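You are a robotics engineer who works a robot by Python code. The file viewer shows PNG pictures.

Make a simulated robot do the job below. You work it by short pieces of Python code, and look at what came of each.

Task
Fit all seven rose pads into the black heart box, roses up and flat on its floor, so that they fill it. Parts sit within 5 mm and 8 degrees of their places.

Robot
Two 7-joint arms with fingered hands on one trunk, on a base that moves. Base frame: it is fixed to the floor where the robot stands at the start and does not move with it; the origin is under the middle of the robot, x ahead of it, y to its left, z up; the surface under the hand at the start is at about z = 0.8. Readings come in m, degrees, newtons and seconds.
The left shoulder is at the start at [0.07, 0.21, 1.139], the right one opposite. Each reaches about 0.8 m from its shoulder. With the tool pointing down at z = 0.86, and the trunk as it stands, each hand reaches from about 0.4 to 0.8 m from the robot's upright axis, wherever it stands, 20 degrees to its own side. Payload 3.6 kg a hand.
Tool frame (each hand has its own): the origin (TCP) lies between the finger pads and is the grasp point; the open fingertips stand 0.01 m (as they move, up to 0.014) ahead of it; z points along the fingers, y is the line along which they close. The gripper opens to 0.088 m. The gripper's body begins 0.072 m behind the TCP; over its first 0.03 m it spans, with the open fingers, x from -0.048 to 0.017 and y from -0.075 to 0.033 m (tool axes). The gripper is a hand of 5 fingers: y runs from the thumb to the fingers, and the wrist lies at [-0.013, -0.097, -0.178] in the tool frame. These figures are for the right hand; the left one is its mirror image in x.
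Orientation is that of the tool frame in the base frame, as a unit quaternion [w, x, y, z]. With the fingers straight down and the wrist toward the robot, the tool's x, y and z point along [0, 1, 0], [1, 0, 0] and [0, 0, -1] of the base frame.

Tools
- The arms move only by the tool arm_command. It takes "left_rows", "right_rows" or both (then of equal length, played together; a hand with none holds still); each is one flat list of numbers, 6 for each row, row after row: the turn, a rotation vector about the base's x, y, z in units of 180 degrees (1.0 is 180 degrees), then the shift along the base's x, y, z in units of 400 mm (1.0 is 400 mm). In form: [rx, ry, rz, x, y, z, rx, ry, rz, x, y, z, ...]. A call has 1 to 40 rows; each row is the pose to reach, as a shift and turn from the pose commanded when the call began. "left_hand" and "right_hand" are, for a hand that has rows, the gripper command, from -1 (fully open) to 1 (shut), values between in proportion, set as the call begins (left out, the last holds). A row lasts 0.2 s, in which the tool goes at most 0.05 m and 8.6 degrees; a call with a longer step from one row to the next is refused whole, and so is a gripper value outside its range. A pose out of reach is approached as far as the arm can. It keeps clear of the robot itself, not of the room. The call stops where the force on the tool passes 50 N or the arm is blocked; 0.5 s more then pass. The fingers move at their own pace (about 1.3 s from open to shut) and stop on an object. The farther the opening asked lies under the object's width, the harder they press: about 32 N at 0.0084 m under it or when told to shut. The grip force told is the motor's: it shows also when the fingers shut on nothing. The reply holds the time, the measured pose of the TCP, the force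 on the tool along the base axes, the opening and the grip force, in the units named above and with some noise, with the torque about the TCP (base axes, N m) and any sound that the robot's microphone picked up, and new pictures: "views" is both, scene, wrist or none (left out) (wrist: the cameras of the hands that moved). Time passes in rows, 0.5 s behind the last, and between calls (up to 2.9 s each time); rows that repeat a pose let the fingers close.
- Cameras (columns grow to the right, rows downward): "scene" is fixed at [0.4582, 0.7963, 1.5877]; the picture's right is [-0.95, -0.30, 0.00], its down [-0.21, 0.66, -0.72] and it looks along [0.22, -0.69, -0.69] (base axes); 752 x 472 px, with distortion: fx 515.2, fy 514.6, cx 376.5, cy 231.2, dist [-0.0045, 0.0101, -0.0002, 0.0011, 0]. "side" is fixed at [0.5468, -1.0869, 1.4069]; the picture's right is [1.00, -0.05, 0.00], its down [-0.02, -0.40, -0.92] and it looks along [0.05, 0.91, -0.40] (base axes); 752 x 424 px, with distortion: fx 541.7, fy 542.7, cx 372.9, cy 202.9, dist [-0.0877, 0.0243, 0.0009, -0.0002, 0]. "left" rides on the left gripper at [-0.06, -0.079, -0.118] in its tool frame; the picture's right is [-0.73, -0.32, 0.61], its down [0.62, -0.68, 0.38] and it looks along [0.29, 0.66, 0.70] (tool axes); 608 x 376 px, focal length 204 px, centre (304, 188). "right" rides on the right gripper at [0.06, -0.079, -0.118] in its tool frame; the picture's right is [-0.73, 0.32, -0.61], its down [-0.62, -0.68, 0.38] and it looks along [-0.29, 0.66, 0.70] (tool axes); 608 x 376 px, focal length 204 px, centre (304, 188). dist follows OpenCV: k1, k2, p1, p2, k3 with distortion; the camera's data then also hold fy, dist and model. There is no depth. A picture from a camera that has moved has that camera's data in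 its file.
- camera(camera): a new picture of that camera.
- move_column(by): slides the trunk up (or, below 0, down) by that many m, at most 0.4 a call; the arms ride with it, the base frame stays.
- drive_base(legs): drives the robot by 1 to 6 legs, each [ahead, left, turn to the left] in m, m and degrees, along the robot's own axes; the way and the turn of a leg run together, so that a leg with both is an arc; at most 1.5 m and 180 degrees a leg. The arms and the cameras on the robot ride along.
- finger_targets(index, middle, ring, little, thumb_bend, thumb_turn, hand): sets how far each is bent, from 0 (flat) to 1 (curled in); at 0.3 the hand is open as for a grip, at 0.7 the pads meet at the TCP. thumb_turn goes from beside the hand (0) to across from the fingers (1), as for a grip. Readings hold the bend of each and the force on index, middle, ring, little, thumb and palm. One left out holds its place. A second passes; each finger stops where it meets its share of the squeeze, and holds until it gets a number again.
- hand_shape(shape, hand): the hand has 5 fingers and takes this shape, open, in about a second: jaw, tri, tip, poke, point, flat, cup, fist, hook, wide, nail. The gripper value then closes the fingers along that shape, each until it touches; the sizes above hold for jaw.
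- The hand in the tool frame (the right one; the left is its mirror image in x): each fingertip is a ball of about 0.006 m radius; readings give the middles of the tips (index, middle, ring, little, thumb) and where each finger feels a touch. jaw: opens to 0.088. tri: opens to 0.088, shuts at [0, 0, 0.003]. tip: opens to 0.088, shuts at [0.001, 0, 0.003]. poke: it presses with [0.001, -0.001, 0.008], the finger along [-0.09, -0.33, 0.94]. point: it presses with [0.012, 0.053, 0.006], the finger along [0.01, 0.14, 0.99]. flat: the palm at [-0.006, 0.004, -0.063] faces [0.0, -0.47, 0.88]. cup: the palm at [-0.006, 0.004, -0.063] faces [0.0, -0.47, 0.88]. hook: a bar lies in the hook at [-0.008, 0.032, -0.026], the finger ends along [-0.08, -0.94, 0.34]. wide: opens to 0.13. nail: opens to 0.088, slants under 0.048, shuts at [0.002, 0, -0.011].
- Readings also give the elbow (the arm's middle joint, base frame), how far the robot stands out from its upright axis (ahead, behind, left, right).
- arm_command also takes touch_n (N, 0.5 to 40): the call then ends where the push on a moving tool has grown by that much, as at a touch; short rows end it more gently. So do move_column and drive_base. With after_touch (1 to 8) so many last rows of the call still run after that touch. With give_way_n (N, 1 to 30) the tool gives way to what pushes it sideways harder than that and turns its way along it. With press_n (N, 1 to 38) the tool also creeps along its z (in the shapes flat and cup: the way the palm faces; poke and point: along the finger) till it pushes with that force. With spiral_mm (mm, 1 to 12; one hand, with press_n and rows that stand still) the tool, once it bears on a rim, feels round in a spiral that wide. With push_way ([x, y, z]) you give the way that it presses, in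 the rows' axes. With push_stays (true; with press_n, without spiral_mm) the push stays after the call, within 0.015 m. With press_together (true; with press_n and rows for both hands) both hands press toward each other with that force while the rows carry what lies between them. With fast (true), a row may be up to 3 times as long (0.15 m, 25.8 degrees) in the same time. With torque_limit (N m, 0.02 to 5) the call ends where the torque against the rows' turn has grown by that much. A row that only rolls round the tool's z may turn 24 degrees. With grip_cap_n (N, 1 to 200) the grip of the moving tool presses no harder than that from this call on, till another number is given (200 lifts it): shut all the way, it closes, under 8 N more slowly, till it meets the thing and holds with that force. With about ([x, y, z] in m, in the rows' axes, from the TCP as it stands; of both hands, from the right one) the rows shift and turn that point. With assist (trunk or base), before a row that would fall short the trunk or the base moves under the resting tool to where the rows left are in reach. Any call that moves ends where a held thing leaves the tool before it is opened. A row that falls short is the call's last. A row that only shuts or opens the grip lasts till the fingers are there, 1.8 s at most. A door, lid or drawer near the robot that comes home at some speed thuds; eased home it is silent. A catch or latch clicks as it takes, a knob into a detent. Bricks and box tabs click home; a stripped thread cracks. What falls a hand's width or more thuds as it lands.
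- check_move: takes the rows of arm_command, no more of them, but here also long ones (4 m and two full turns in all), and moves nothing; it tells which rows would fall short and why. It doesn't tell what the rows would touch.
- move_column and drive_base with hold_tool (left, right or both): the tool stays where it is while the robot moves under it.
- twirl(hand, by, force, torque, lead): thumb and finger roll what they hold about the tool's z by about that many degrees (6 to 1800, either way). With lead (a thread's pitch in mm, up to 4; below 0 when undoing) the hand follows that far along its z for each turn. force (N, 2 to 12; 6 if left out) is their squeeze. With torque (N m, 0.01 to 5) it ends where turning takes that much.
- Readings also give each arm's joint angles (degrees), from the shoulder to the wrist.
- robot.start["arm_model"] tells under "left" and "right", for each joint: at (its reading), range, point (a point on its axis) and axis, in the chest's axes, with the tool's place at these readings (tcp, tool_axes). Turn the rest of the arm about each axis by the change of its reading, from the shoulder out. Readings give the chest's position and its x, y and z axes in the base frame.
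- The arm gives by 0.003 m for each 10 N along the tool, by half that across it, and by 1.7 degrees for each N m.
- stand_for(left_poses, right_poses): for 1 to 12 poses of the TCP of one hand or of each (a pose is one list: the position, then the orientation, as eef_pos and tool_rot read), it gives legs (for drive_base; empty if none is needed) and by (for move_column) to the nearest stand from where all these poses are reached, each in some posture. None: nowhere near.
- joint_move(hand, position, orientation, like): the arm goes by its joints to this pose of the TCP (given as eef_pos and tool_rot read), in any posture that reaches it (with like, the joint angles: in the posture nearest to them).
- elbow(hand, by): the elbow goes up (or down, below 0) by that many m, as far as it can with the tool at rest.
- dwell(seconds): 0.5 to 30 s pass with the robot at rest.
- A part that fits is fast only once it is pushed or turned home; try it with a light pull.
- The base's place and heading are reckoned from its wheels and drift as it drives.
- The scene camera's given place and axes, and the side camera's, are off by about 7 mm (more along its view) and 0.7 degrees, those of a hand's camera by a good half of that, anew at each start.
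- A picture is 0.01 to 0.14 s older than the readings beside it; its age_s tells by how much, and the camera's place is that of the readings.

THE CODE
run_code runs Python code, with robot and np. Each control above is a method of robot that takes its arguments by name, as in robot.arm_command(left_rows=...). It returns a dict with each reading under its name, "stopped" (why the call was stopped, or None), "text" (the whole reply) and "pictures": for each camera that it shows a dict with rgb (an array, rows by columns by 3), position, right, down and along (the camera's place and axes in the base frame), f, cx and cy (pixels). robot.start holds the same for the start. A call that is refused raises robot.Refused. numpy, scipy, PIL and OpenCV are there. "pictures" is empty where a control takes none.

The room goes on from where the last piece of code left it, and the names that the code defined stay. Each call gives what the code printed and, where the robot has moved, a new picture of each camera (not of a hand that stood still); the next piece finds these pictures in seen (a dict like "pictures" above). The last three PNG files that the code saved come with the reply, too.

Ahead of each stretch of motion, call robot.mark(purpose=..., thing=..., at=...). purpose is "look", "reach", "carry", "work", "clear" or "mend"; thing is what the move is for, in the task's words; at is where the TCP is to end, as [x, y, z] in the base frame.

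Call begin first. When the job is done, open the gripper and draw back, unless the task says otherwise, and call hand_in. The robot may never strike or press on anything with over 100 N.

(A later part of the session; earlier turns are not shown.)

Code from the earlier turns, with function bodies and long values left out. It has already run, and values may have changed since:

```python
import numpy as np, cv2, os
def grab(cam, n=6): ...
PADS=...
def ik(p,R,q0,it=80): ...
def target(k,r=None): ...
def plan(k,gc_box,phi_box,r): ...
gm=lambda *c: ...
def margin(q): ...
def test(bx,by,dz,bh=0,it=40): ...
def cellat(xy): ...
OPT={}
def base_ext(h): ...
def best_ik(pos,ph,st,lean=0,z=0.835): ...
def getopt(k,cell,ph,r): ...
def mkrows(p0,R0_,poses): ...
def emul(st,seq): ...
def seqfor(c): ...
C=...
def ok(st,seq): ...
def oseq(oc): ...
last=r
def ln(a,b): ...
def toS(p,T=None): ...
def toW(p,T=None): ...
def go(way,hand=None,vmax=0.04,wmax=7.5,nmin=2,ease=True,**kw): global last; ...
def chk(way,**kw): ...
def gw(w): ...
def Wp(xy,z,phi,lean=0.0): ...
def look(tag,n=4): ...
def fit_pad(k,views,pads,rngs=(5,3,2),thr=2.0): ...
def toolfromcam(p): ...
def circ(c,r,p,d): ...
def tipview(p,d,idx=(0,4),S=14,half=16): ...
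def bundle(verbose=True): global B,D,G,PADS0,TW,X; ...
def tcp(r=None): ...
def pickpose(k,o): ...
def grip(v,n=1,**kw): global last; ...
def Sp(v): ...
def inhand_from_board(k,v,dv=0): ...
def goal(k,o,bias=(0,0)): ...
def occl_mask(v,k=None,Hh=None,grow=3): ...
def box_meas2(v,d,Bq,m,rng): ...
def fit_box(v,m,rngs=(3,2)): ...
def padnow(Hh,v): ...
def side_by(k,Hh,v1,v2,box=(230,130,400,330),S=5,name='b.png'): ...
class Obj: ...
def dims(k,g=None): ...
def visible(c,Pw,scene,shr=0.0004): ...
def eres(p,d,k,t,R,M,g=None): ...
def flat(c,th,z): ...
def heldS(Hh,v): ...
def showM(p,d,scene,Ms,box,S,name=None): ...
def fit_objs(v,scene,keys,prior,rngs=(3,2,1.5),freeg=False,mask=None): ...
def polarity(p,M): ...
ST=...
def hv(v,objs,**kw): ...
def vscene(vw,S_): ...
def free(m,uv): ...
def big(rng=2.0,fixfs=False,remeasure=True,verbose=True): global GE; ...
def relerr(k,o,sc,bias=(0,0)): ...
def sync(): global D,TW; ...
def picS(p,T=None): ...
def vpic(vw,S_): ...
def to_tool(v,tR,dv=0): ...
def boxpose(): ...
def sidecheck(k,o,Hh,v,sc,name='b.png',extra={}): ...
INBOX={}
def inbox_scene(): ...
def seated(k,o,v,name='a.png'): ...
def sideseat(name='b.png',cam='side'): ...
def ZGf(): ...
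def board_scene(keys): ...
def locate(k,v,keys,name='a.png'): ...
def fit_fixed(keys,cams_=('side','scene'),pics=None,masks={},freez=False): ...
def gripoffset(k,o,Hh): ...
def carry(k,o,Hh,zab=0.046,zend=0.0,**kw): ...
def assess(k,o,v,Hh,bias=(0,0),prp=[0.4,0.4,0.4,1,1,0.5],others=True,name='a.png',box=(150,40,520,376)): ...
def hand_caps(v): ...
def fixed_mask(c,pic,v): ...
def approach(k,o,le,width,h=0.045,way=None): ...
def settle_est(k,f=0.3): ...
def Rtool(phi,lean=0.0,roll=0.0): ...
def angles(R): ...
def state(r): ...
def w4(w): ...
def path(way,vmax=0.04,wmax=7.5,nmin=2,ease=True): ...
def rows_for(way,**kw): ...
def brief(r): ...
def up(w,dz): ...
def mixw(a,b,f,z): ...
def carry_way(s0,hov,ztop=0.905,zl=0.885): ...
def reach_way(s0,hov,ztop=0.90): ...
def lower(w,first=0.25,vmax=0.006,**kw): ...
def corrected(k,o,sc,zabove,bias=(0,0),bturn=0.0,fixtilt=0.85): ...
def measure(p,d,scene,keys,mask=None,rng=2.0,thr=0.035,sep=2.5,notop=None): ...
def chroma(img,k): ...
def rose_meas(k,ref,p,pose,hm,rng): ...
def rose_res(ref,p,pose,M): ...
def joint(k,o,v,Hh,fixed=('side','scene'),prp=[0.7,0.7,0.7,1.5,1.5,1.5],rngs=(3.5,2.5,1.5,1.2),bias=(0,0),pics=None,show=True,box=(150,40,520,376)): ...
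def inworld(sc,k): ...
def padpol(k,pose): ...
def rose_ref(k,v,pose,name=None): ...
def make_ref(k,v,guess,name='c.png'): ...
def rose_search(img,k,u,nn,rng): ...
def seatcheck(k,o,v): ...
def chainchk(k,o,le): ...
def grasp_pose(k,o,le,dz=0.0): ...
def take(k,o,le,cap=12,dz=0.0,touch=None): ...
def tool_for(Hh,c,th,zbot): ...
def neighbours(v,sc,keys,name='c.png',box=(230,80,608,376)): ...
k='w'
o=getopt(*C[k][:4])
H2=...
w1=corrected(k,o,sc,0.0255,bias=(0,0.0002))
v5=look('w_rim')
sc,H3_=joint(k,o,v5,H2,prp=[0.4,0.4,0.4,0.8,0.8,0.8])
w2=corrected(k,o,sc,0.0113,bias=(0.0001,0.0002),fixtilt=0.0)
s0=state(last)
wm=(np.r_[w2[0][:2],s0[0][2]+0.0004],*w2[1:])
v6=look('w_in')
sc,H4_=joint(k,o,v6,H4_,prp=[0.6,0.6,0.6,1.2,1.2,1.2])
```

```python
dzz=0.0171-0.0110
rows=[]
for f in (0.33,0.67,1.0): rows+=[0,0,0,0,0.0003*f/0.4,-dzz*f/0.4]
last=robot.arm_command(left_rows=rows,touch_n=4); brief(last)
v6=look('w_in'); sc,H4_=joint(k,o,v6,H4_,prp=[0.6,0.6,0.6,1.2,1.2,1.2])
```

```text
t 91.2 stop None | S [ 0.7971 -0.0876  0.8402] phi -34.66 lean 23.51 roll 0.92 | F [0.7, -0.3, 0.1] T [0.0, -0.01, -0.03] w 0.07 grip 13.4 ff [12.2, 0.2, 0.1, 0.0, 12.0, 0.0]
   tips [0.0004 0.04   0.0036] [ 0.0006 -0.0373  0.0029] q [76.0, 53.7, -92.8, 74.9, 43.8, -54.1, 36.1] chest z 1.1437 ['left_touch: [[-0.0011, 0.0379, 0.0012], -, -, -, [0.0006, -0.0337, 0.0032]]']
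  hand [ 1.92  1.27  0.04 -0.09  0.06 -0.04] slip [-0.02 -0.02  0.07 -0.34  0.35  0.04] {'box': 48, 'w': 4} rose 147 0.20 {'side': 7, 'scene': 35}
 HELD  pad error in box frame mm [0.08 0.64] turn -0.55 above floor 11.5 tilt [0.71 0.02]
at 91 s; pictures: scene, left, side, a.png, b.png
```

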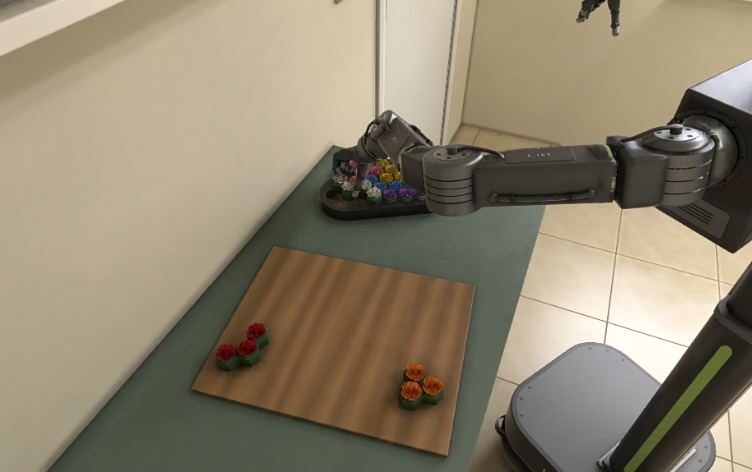

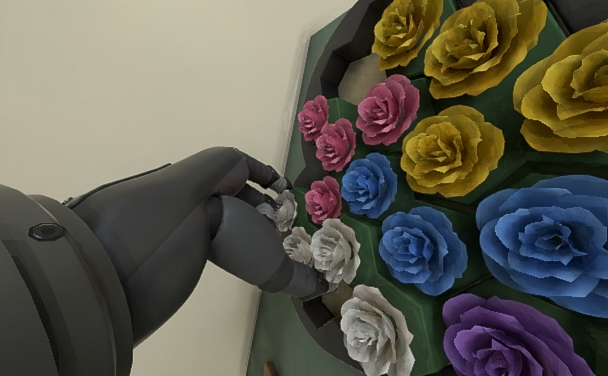

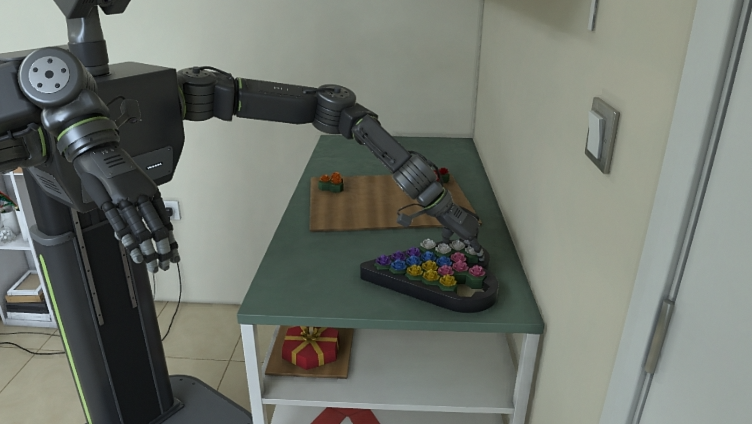

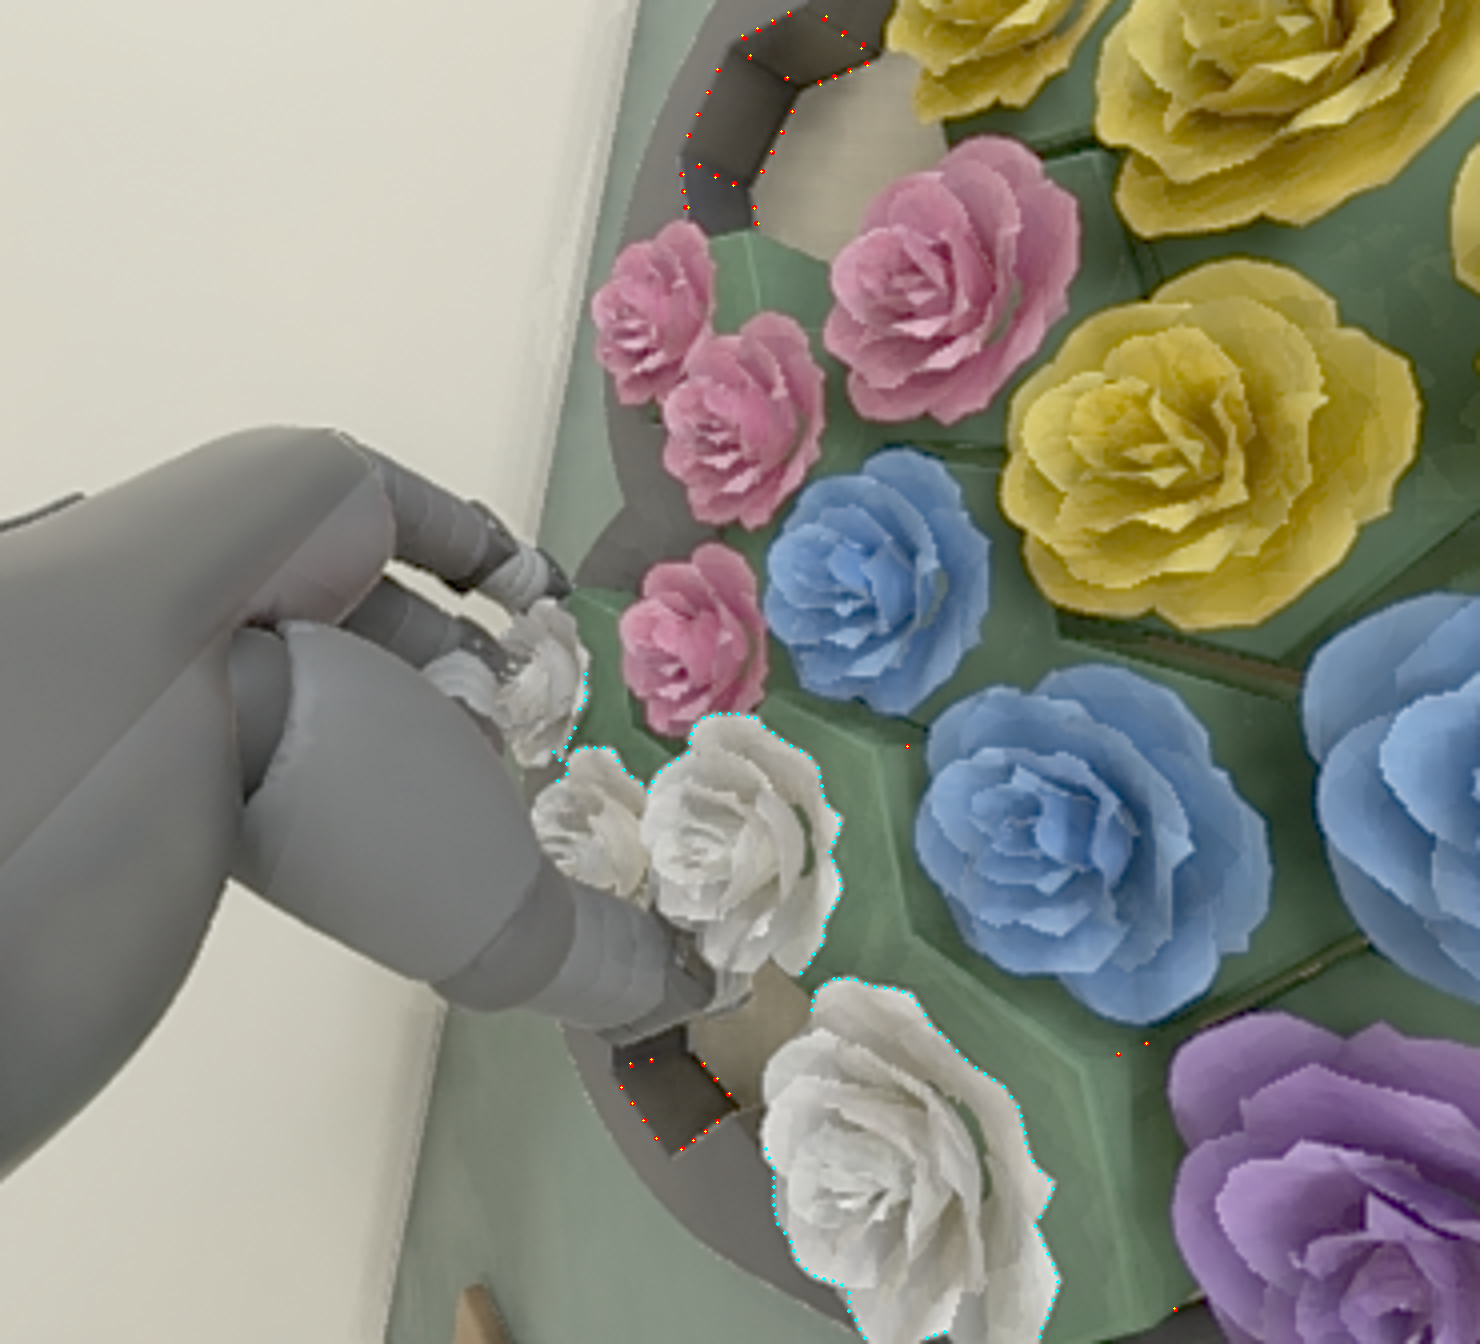

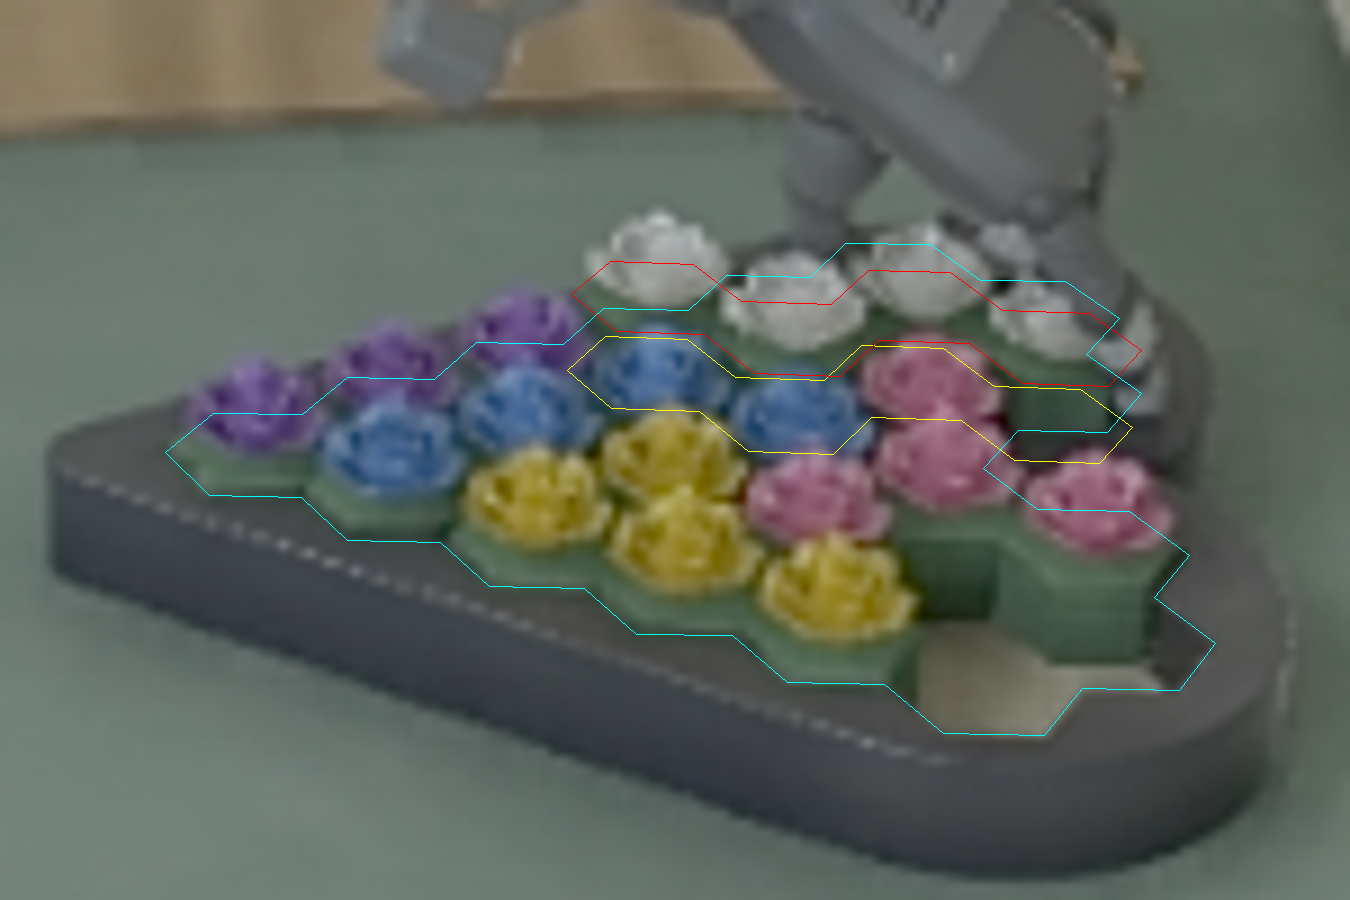

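```python
robot.mark(purpose='clear',thing='white rose pad',at=[float(x) for x in state(last)[0]])
grip(gw(0.084))
vr=look('w_rel'); sc=seatcheck(k,o,vr); print(last['text'].split('\n')[-3:])
```

```text
t 92.8 stop None | S [ 0.7972 -0.0875  0.8402] phi -34.65 lean 23.50 roll 0.94 | F [-0.2, -0.3, -0.3] T [-0.04, 0.0, -0.01] w 0.0789 grip 0.0 ff [0.0, 0.1, 0.0, 0.0, 0.0, 0.0]
   tips [-0.0001  0.0472  0.0026] [ 0.0002 -0.0481  0.0023] q [76.0, 53.7, -92.8, 74.8, 43.9, -54.1, 36.0] chest z 1.1437 []
  hand [-0.63  1.62  0.65 -0.17  0.01  0.53] slip [-1.63 -1.61  0.69 -1.1   0.21 -0.18] {'box': 34, 'w': 0} rose 150 0.21 {'side': 1, 'scene': 21}
 HELD  pad error in box frame mm [-2.3  -1.04] turn 0.34 above floor 1.4 tilt [0.1  1.29]
  pad error in box frame mm [-2.3  -1.04] turn 0.34 above floor 1.4 tilt [0.1  1.29]
['stands out: [0.687, 0.267, 0.504, 0.518]', 'chest position: [0.0415, -0.032, 1.1437]', 'chest axes: [[0.7904, -0.6125, -0.003], [0.6125, 0.7905, -0.0003], [0.0025, -0.0016, 1.0]]']
at 93 s; pictures: scene, left, side, a.png, b.png
```

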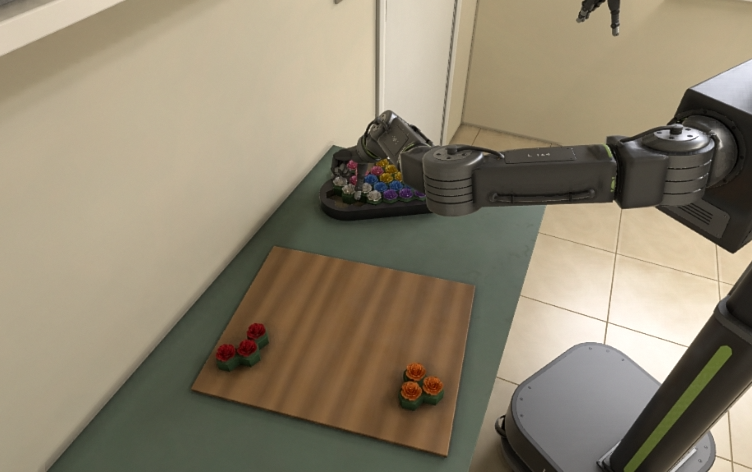

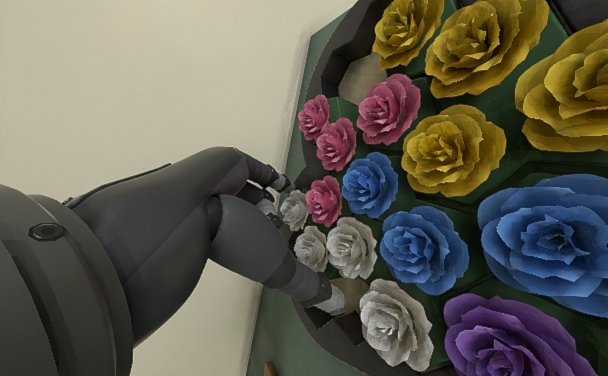

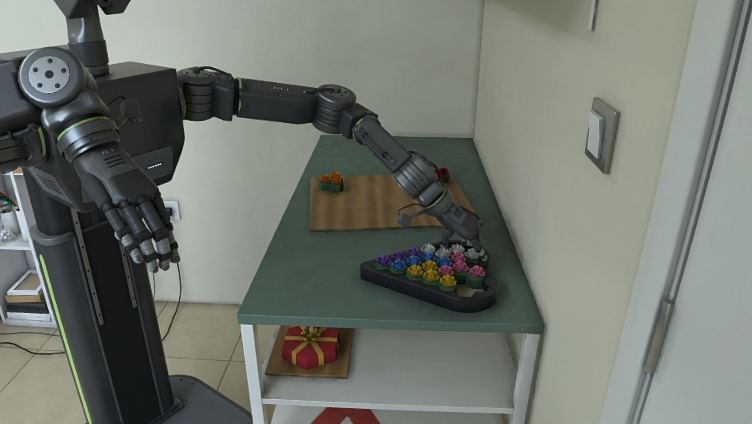

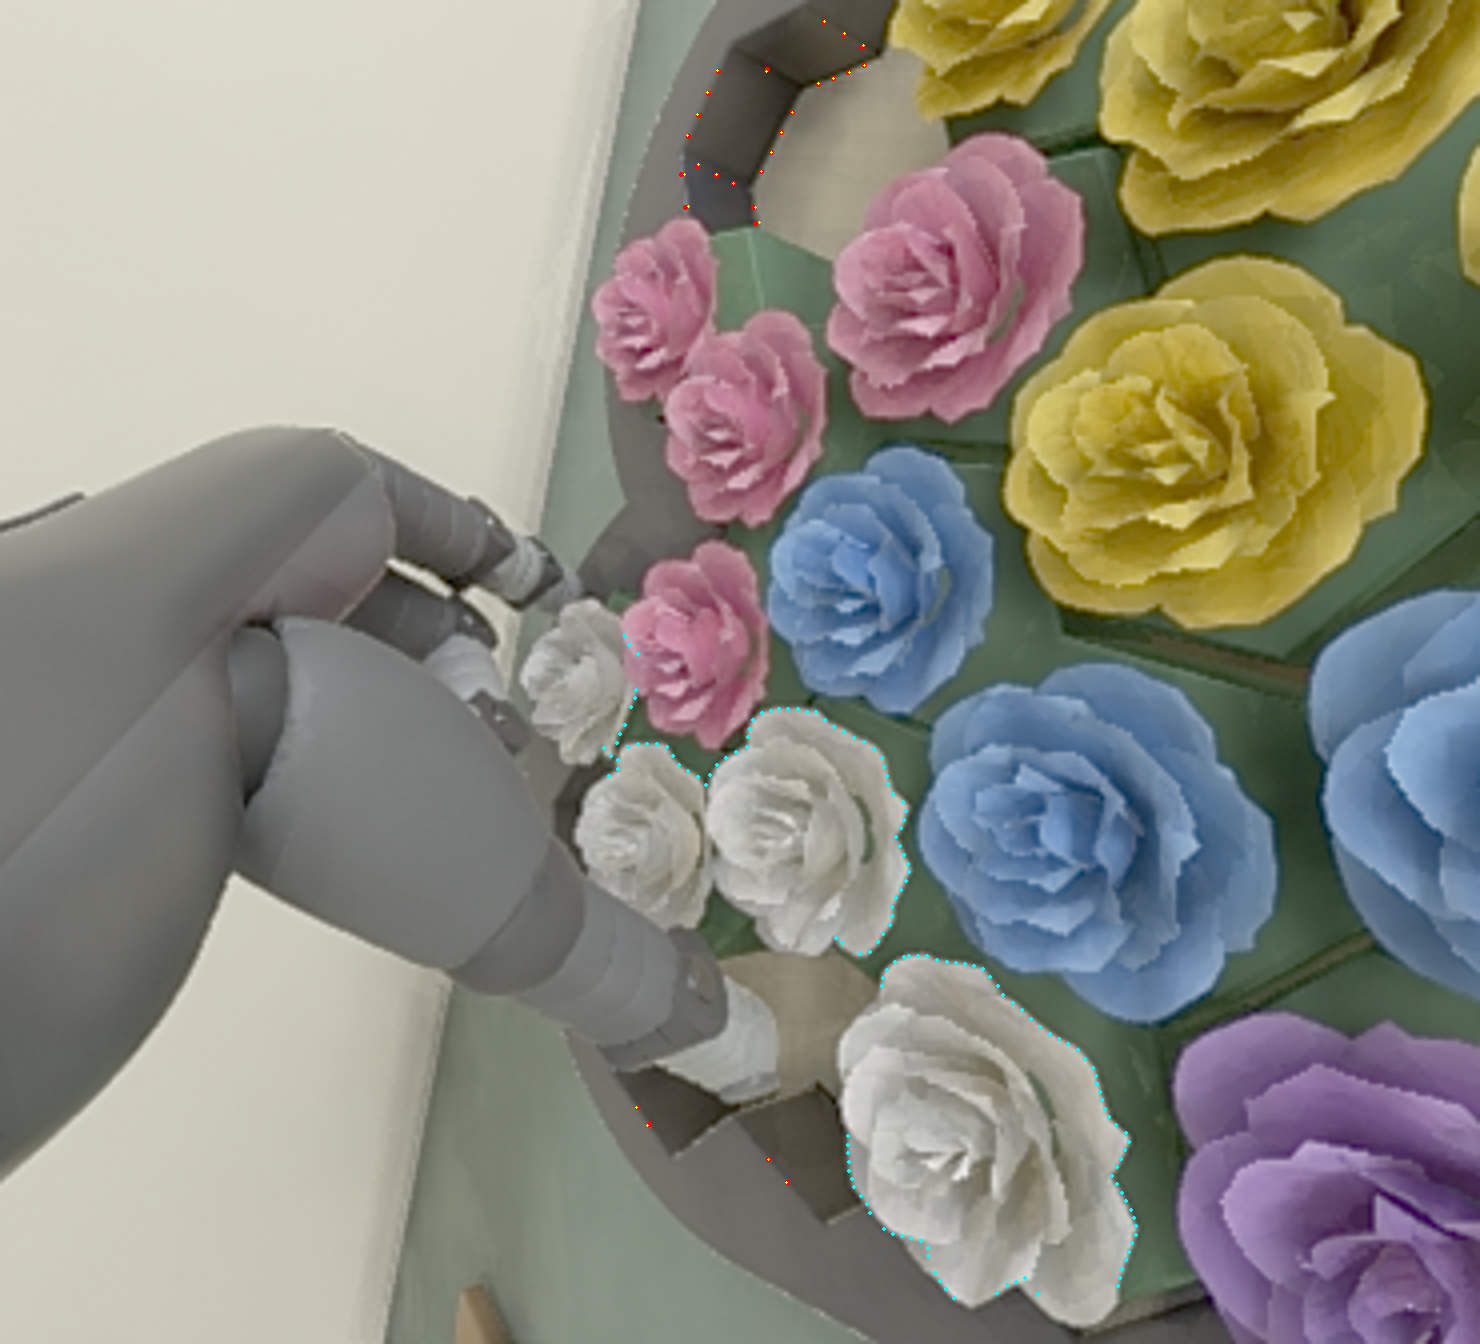

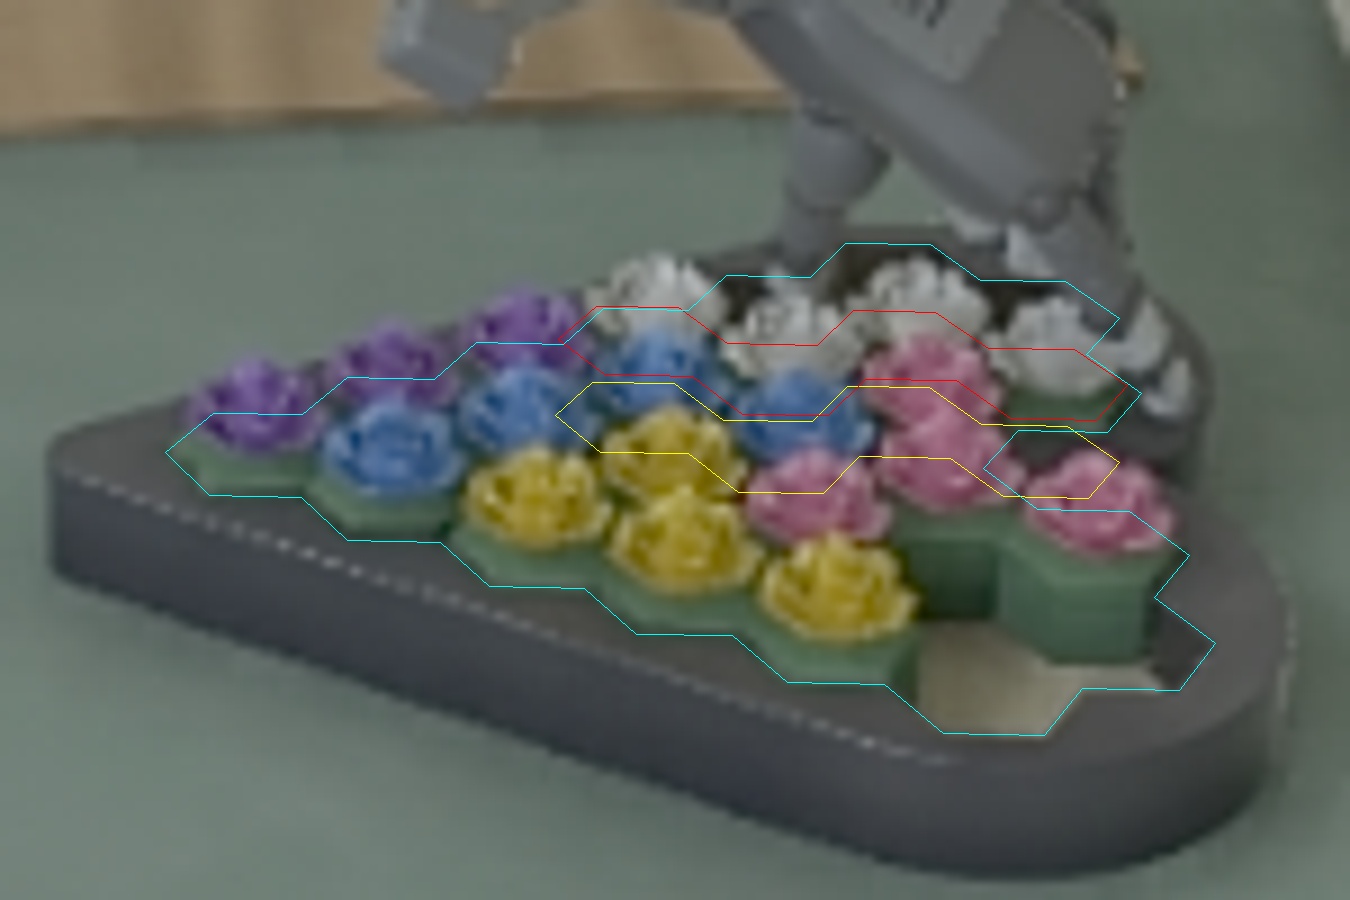

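```python
INBOX['w']=dict(c=target('w')[0]+np.array([-0.0003,0.0]),th=60.0)
k='r'; o=getopt(*C[k][:4]); print(o, PADS['r'], PADS['o'])
for le in (-5,0,5,10): chainchk(k,o,le)
for oo in OPT['r']:
    if oo['thumb'] in '#' and oo['finger'] in '#': print({a:(np.round(b,3) if not isinstance(b,str) else b) for a,b in oo.items()})
print()
for oo in OPT['o']:
    if oo['thumb'] in '#' and oo['finger'] in '#': print({a:(np.round(b,3) if not isinstance(b,str) else b) for a,b in oo.items()})
```

```text
{'gl': array([0.0052, 0.015 ]), 'pick': array([0.8211, 0.392 ]), 'place': array([ 0.8001, -0.0495]), 'phk': np.float64(32.318874104956905), 'php': np.float64(-35.00099440096523), 'r': -60, 'g': array([0.1715, 0.081 ]), 'ph': -30, 'n': 2, 'offc': np.float64(0.010392304845413262), 'alo': np.float64(-0.011999999999999995), 'thumb': '#', 'finger': '#', 'cell': (5, 5)} {'c': array([0.8182, 0.3756]), 'th': np.float64(2.4790762501666195)} {'c': array([0.5122, 0.3566]), 'th': np.float64(2.976466118064562)}
r -5 every row is in reach
r 0 every row is in reach
r 5 every row is in reach
r 10 every row is in reach
{'gl': array([0.005, 0.015]), 'pick': array([0.821, 0.392]), 'place': array([ 0.8  , -0.049]), 'phk': np.float64(32.319), 'php': np.float64(-35.001), 'r': np.int64(-60), 'g': array([0.171, 0.081]), 'ph': np.int64(-30), 'n': np.int64(2), 'offc': np.float64(0.01), 'alo': np.float64(-0.012), 'thumb': '#', 'finger': '#', 'cell': array([5, 5])}

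{'gl': array([ 0.01, -0.  ]), 'pick': array([0.52 , 0.359]), 'place': array([ 0.786, -0.211]), 'phk': np.float64(-87.65), 'php': np.float64(-155.001), 'r': np.int64(-60), 'g': array([ 0.171, -0.081]), 'ph': np.int64(-150), 'n': np.int64(2), 'offc': np.float64(0.01), 'alo': np.float64(0.0), 'thumb': '#', 'finger': '#', 'cell': array([6, 1])}
{'gl': array([-0.005,  0.009]), 'pick': array([0.504, 0.368]), 'place': array([ 0.786, -0.211]), 'phk': np.float64(32.35), 'php': np.float64(-155.001), 'r': np.int64(180), 'g': array([ 0.171, -0.081]), 'ph': np.int64(-150), 'n': np.int64(2), 'offc': np.float64(0.01), 'alo': np.float64(0.0), 'thumb': '#', 'finger': '#', 'cell': array([6, 1])}
{'gl': array([-0.005, -0.009]), 'pick': array([0.505, 0.35 ]), 'place': array([ 0.786, -0.211]), 'phk': np.float64(-27.65), 'php': np.float64(24.999), 'r': np.int64(60), 'g': array([ 0.171, -0.081]), 'ph': np.int64(30), 'n': np.int64(2), 'offc': np.float64(0.01), 'alo': np.float64(0.0), 'thumb': '#', 'finger': '#', 'cell': array([5, 0])}
{'gl': array([ 0.01, -0.  ]), 'pick': array([0.52 , 0.359]), 'place': array([ 0.786, -0.211]), 'phk': np.float64(92.35), 'php': np.float64(24.999), 'r': np.int64(-60), 'g': array([ 0.171, -0.081]), 'ph': np.int64(30), 'n': np.int64(2), 'offc': np.float64(0.01), 'alo': np.float64(0.0), 'thumb': '#', 'finger': '#', 'cell': array([5, 0])}
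at 93 s; pictures: scene, side
```

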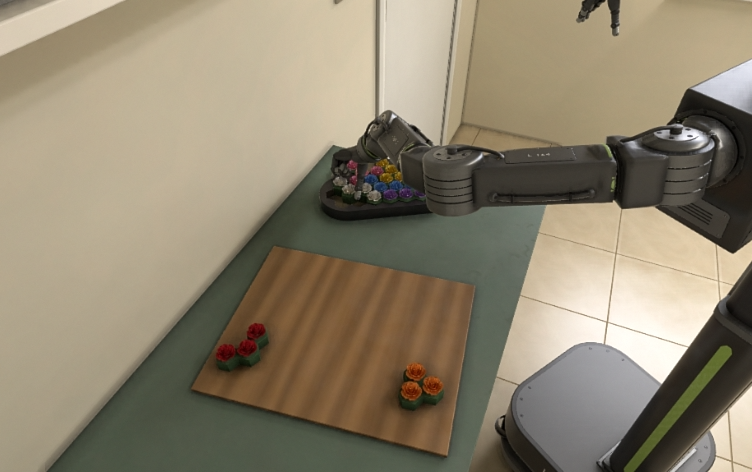

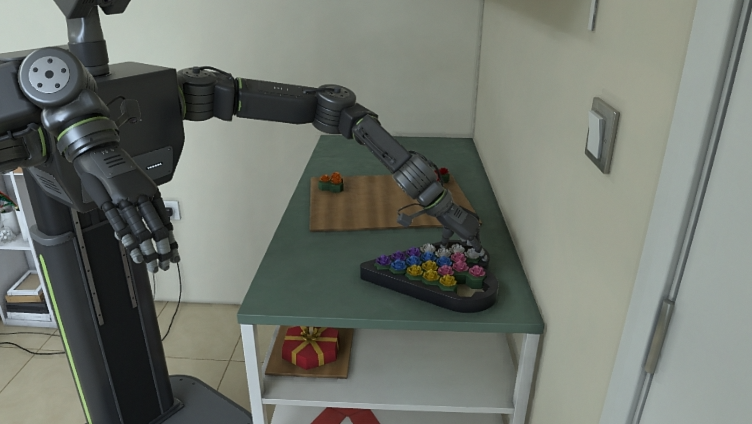

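```python
for le in (15,20,23,28): chainchk(k,o,le)
print(ST['pose']['r'])
oo=getopt(*C['o'][:4])
for le in (-15,-7,0,10,20): chainchk('o',oo,le)
```

```text
r 15 every row is in reach
r 20 every row is in reach
r 23 left hand would fall short: row 6 (row 6: the arm is stretched; short by 0.011 m and 0.0 degrees; another posture of the arm reaches the last pose; with assist the robot looks for a place from which the rows are in reach)
r 28 left hand would fall short: row 6 (row 6: the arm is stretched; short by 0.03 m and 0.0 degrees; another posture of the arm reaches the last pose; with assist the robot looks for a place from which the rows are in reach)
[0.8182 0.3756 2.4791]
o -15 every row is in reach
o -7 every row is in reach
o 0 every row is in reach
o 10 left hand would fall short: row 12, 13 (row 12: the arm is stretched; short by 0.015 m and 1.0 degrees; no clear posture reaches the last pose from here; it does with the base 0.1 m ahead and 0.0 to the left; it does with the tool
o 20 left hand would fall short: row 10, 11, 12, 13 (row 10: joint 1, 2 at its end (1 is at the shoulder); short by 0.012 m and 1.0 degrees; no clear posture reaches the last pose from here; it does with the base 0.1 m ahead and 0.0 to
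at 93 s; pictures: scene, side
```

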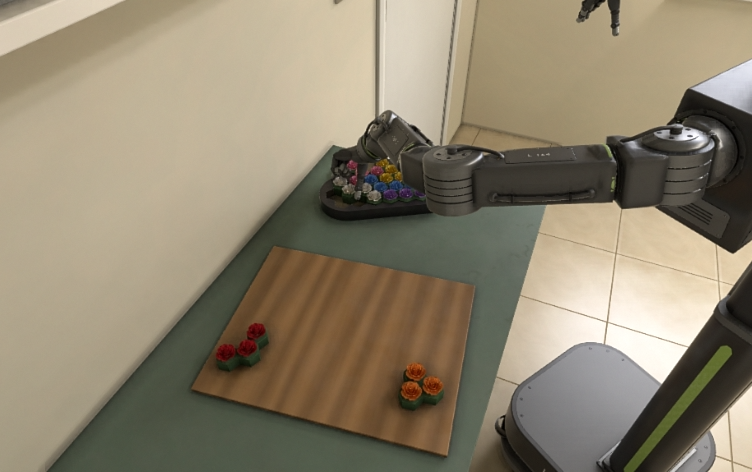

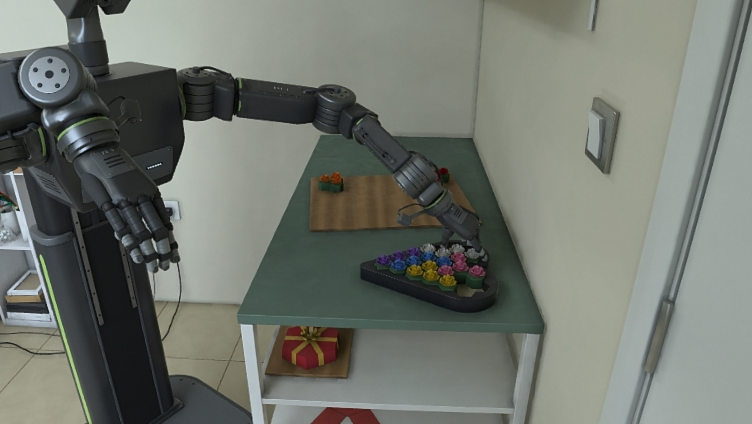

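```python
k='r'; o=getopt(*C[k][:4]); le=17
v1=approach(k,o,le,0.086)
settle_est(k,0.5)
pics={c:grab(c,10) for c in ('side','scene')}
out,bx,_=fit_fixed(['p','b','y','k','w'],pics=pics)
sideseat(); sideseat('c.png','scene');
```

```text
15 every row is in reach
t 96.5 stop None | S [0.8247 0.392  0.8711] phi 33.61 lean 17.08 roll 0.19 | F [-0.5, 0.8, 0.5] T [0.02, -0.02, 0.0] w 0.0834 grip 0.0 ff [0.1, 0.1, 0.1, 0.0, 0.0, 0.0]
   tips [-0.0001  0.0472  0.0026] [ 0.0002 -0.0489  0.0023] q [71.3, 74.9, -89.4, 33.2, 65.2, -54.1, 38.6] chest z 1.1444 []
   r 20 d [ 0.02 -1.54  0.14  0.   -0.    0.57] sd [0.11 0.16 0.4  0.05 0.05 0.27] med px 0.16
  located r {'c': array([0.8182, 0.374 ]), 'th': np.float64(3.0441297192206944)} shift mm [ 0.  -1.5]
  box shift [-0.32 -0.21  0.14]
   p error mm [ 0.26 -0.18] turn -0.04 z,tilt [0. 0. 0.] {'side': 2, 'scene': 0}
   b error mm [-0.49  0.25] turn -0.38 z,tilt [ 0. -0.  0.] {'side': 1, 'scene': 0}
   y error mm [-1.21  0.34] turn 4.69 z,tilt [ 0.  0. -0.] {'side': 5, 'scene': 0}
   k error mm [-0.27  1.69] turn 0.75 z,tilt [-0.  0.  0.] {'side': 28, 'scene': 5}
   w error mm [ 0.76 -0.82] turn -0.95 z,tilt [0. 0. 0.] {'side': 7, 'scene': 39}
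at 97 s; pictures: scene, left, side, a.png, b.png, c.png
```

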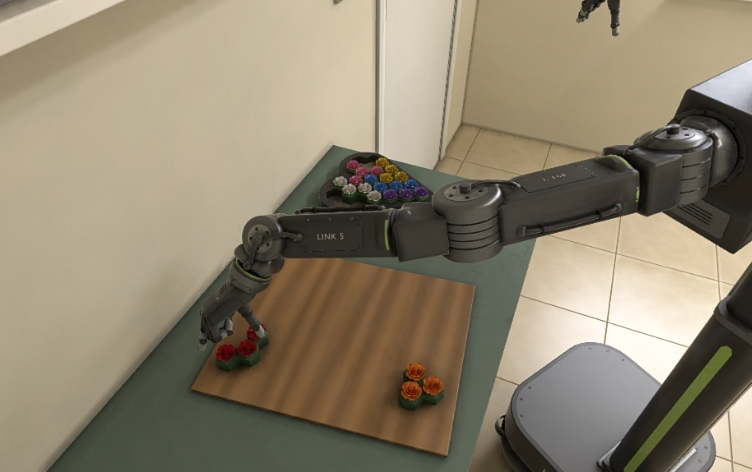

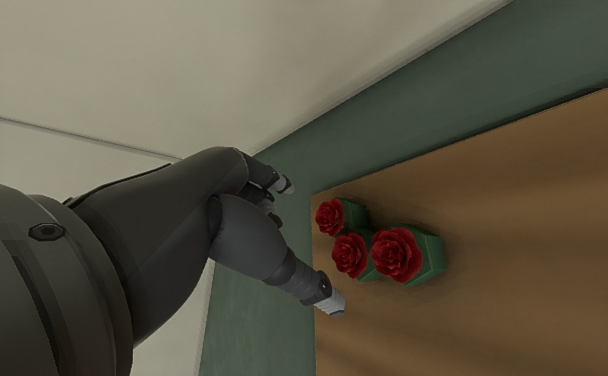

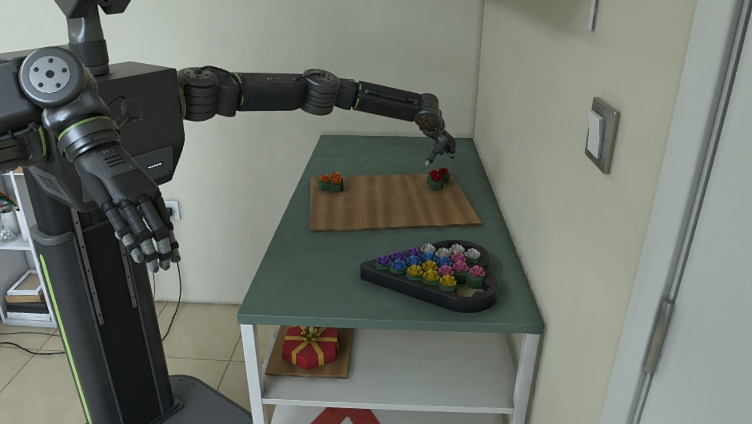

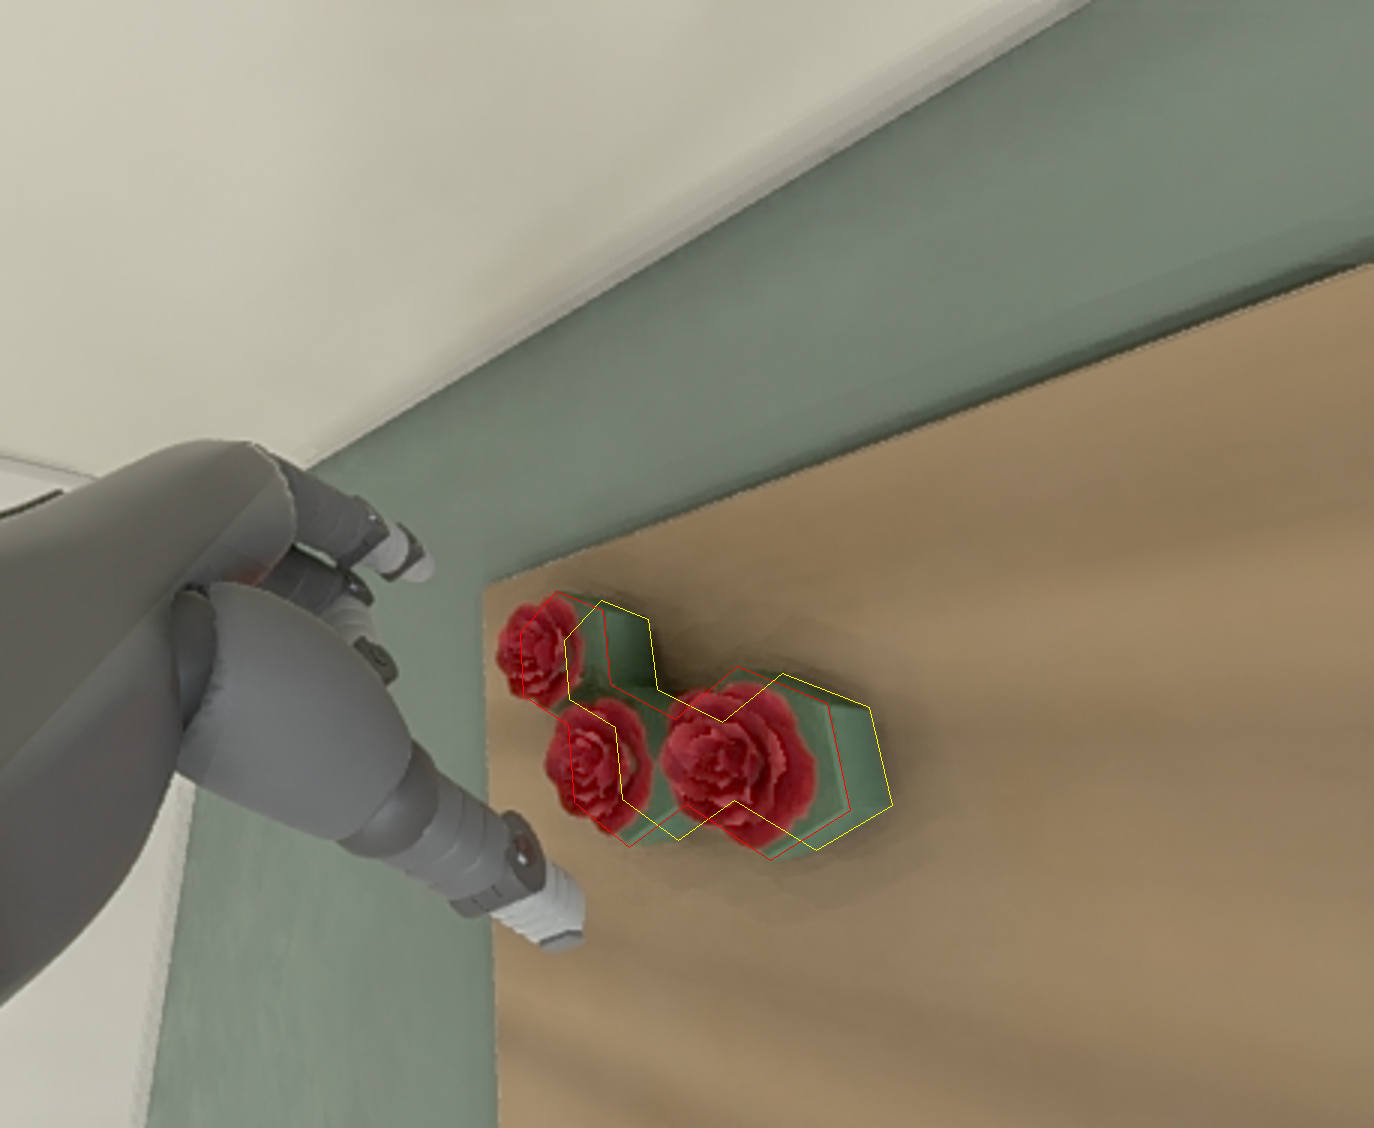

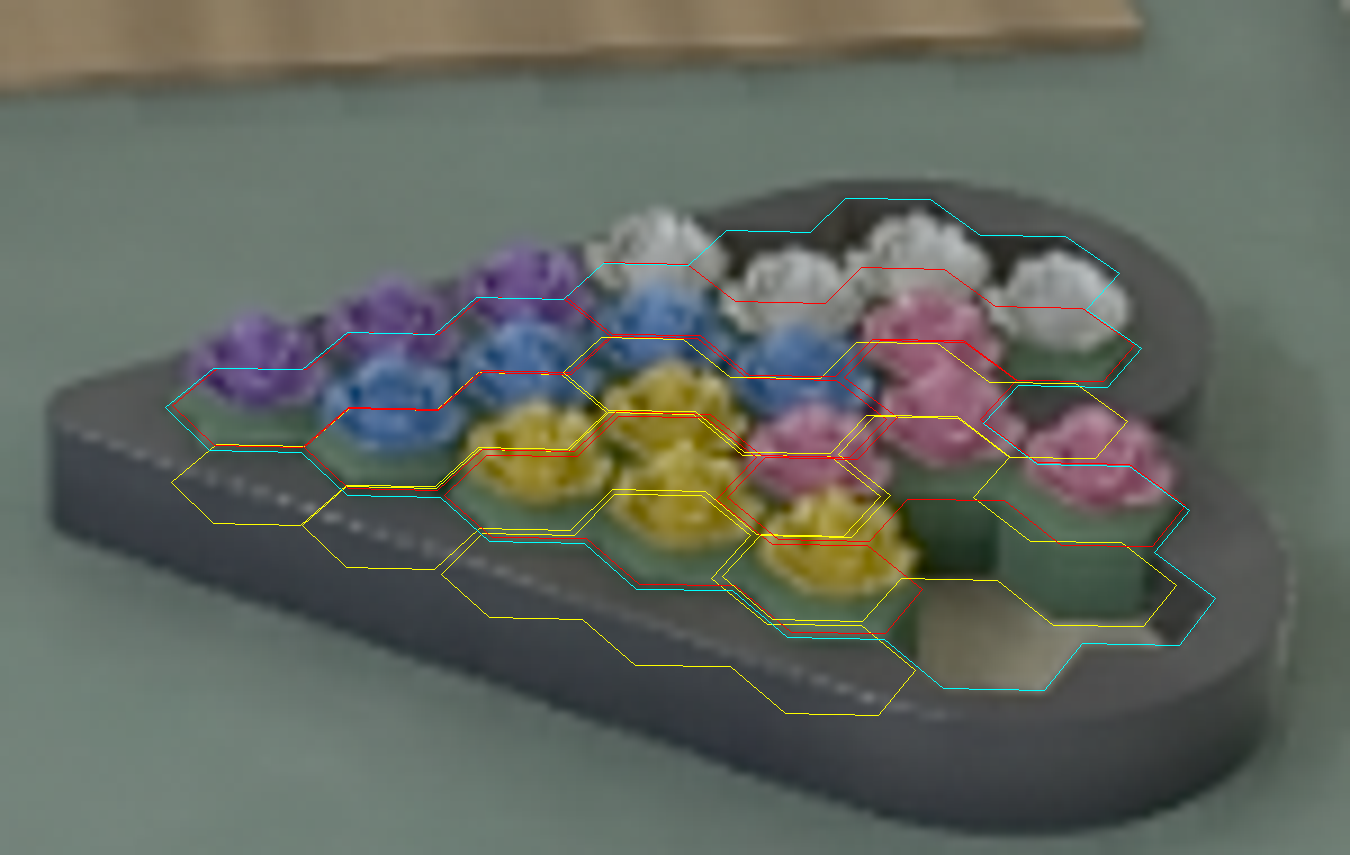

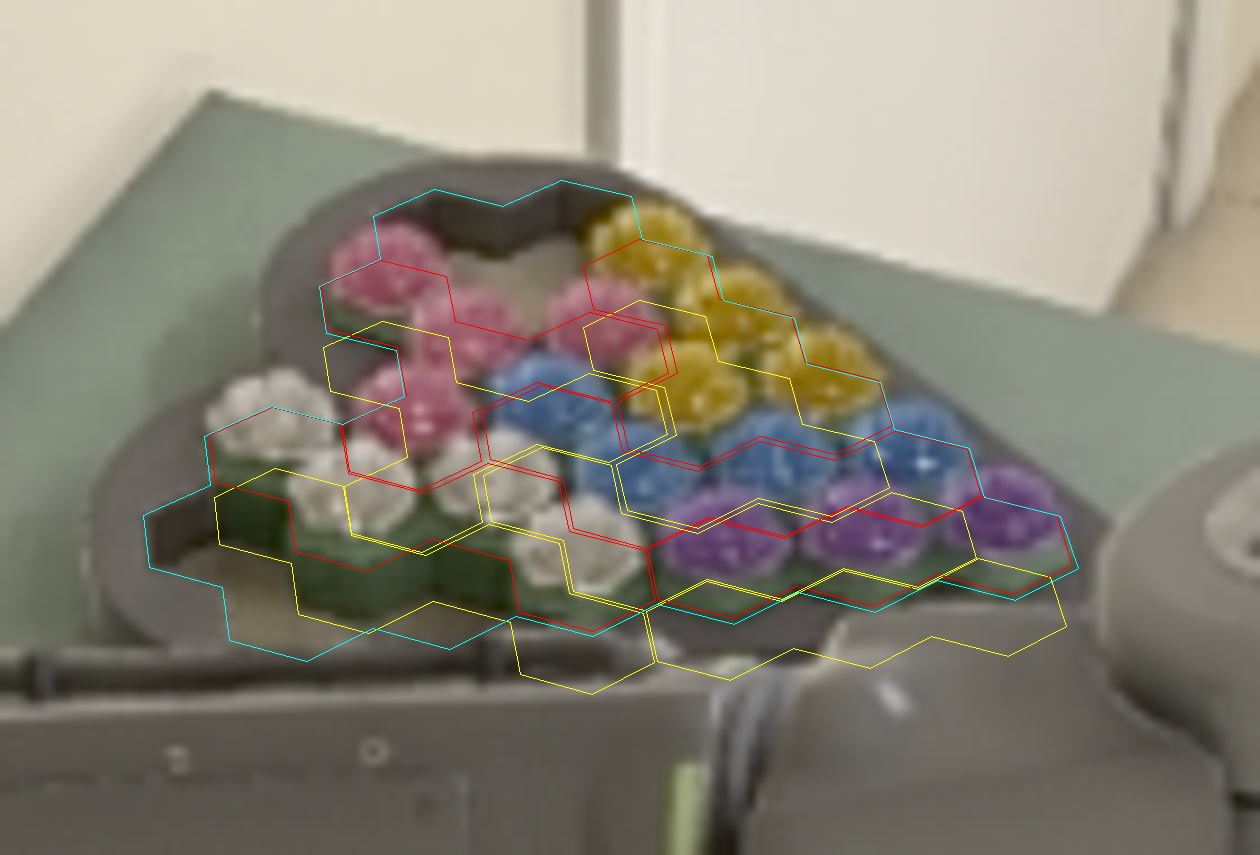

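```python
INBOX['w']=dict(c=target('w')[0]+np.array([0.0001,-0.0003]),th=59.8)
HH,vc=take(k,o,le,cap=13,dz=0.0003,touch=4)
```

```text
t 99.4 stop None | S [0.8231 0.3901 0.8289] phi 33.55 lean 17.07 roll 0.19 | F [-0.2, 0.1, 1.0] T [0.02, -0.01, 0.05] w 0.0834 grip 0.1 ff [0.0, 0.1, 0.1, 0.0, 0.1, 0.1]
   tips [-0.0001  0.0472  0.0026] [ 0.0002 -0.0489  0.0023] q [63.8, 69.8, -88.4, 25.8, 69.5, -48.5, 38.4] chest z 1.1444 []
   r 22 d [-0.33  0.03  0.49 -0.01 -0.   -0.35] sd [0.08 0.28 0.62 0.05 0.05 0.15] med px 0.19
  located r {'c': array([0.8179, 0.3748]), 'th': np.float64(2.413084609425325)} shift mm [-0.3  0. ]
   r 23 d [-0.04 -0.35  0.82 -0.   -0.    0.13] sd [0.08 0.24 0.52 0.03 0.03 0.16] med px 0.18
  rose points 67 grip point [-0.0055 -0.0008  0.0183]
  grip point, level axes [ 0.0001 -0.0008  0.0191]
t 100.8 stop None | S [0.8226 0.3896 0.8291] phi 33.54 lean 17.07 roll 0.24 | F [-0.9, 0.6, 0.4] T [-0.02, 0.05, 0.01] w 0.0787 grip 12.9 ff [10.4, 0.0, 0.0, 0.0, 10.9, 0.0]
   tips [-0.001   0.0382  0.0051] [ 0.0005 -0.0411  0.0038] q [63.9, 69.9, -88.4, 26.1, 69.4, -48.6, 38.6] chest z 1.1444 ['left_touch: [[-0.0015, 0.0344, -0.0013], -, -, -, [0.0006, -0.037, -0.0024]]']
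   r 24 d [-1.85 -1.11 -0.07 -0.07 -0.2  -0.25] sd [0.09 0.2  0.33 0.27 0.35 0.16] med px 0.12
  grip point in tool [-0.0054 -0.0022  0.0186]
at 101 s; pictures: scene, left, side, c.png, a.png
```

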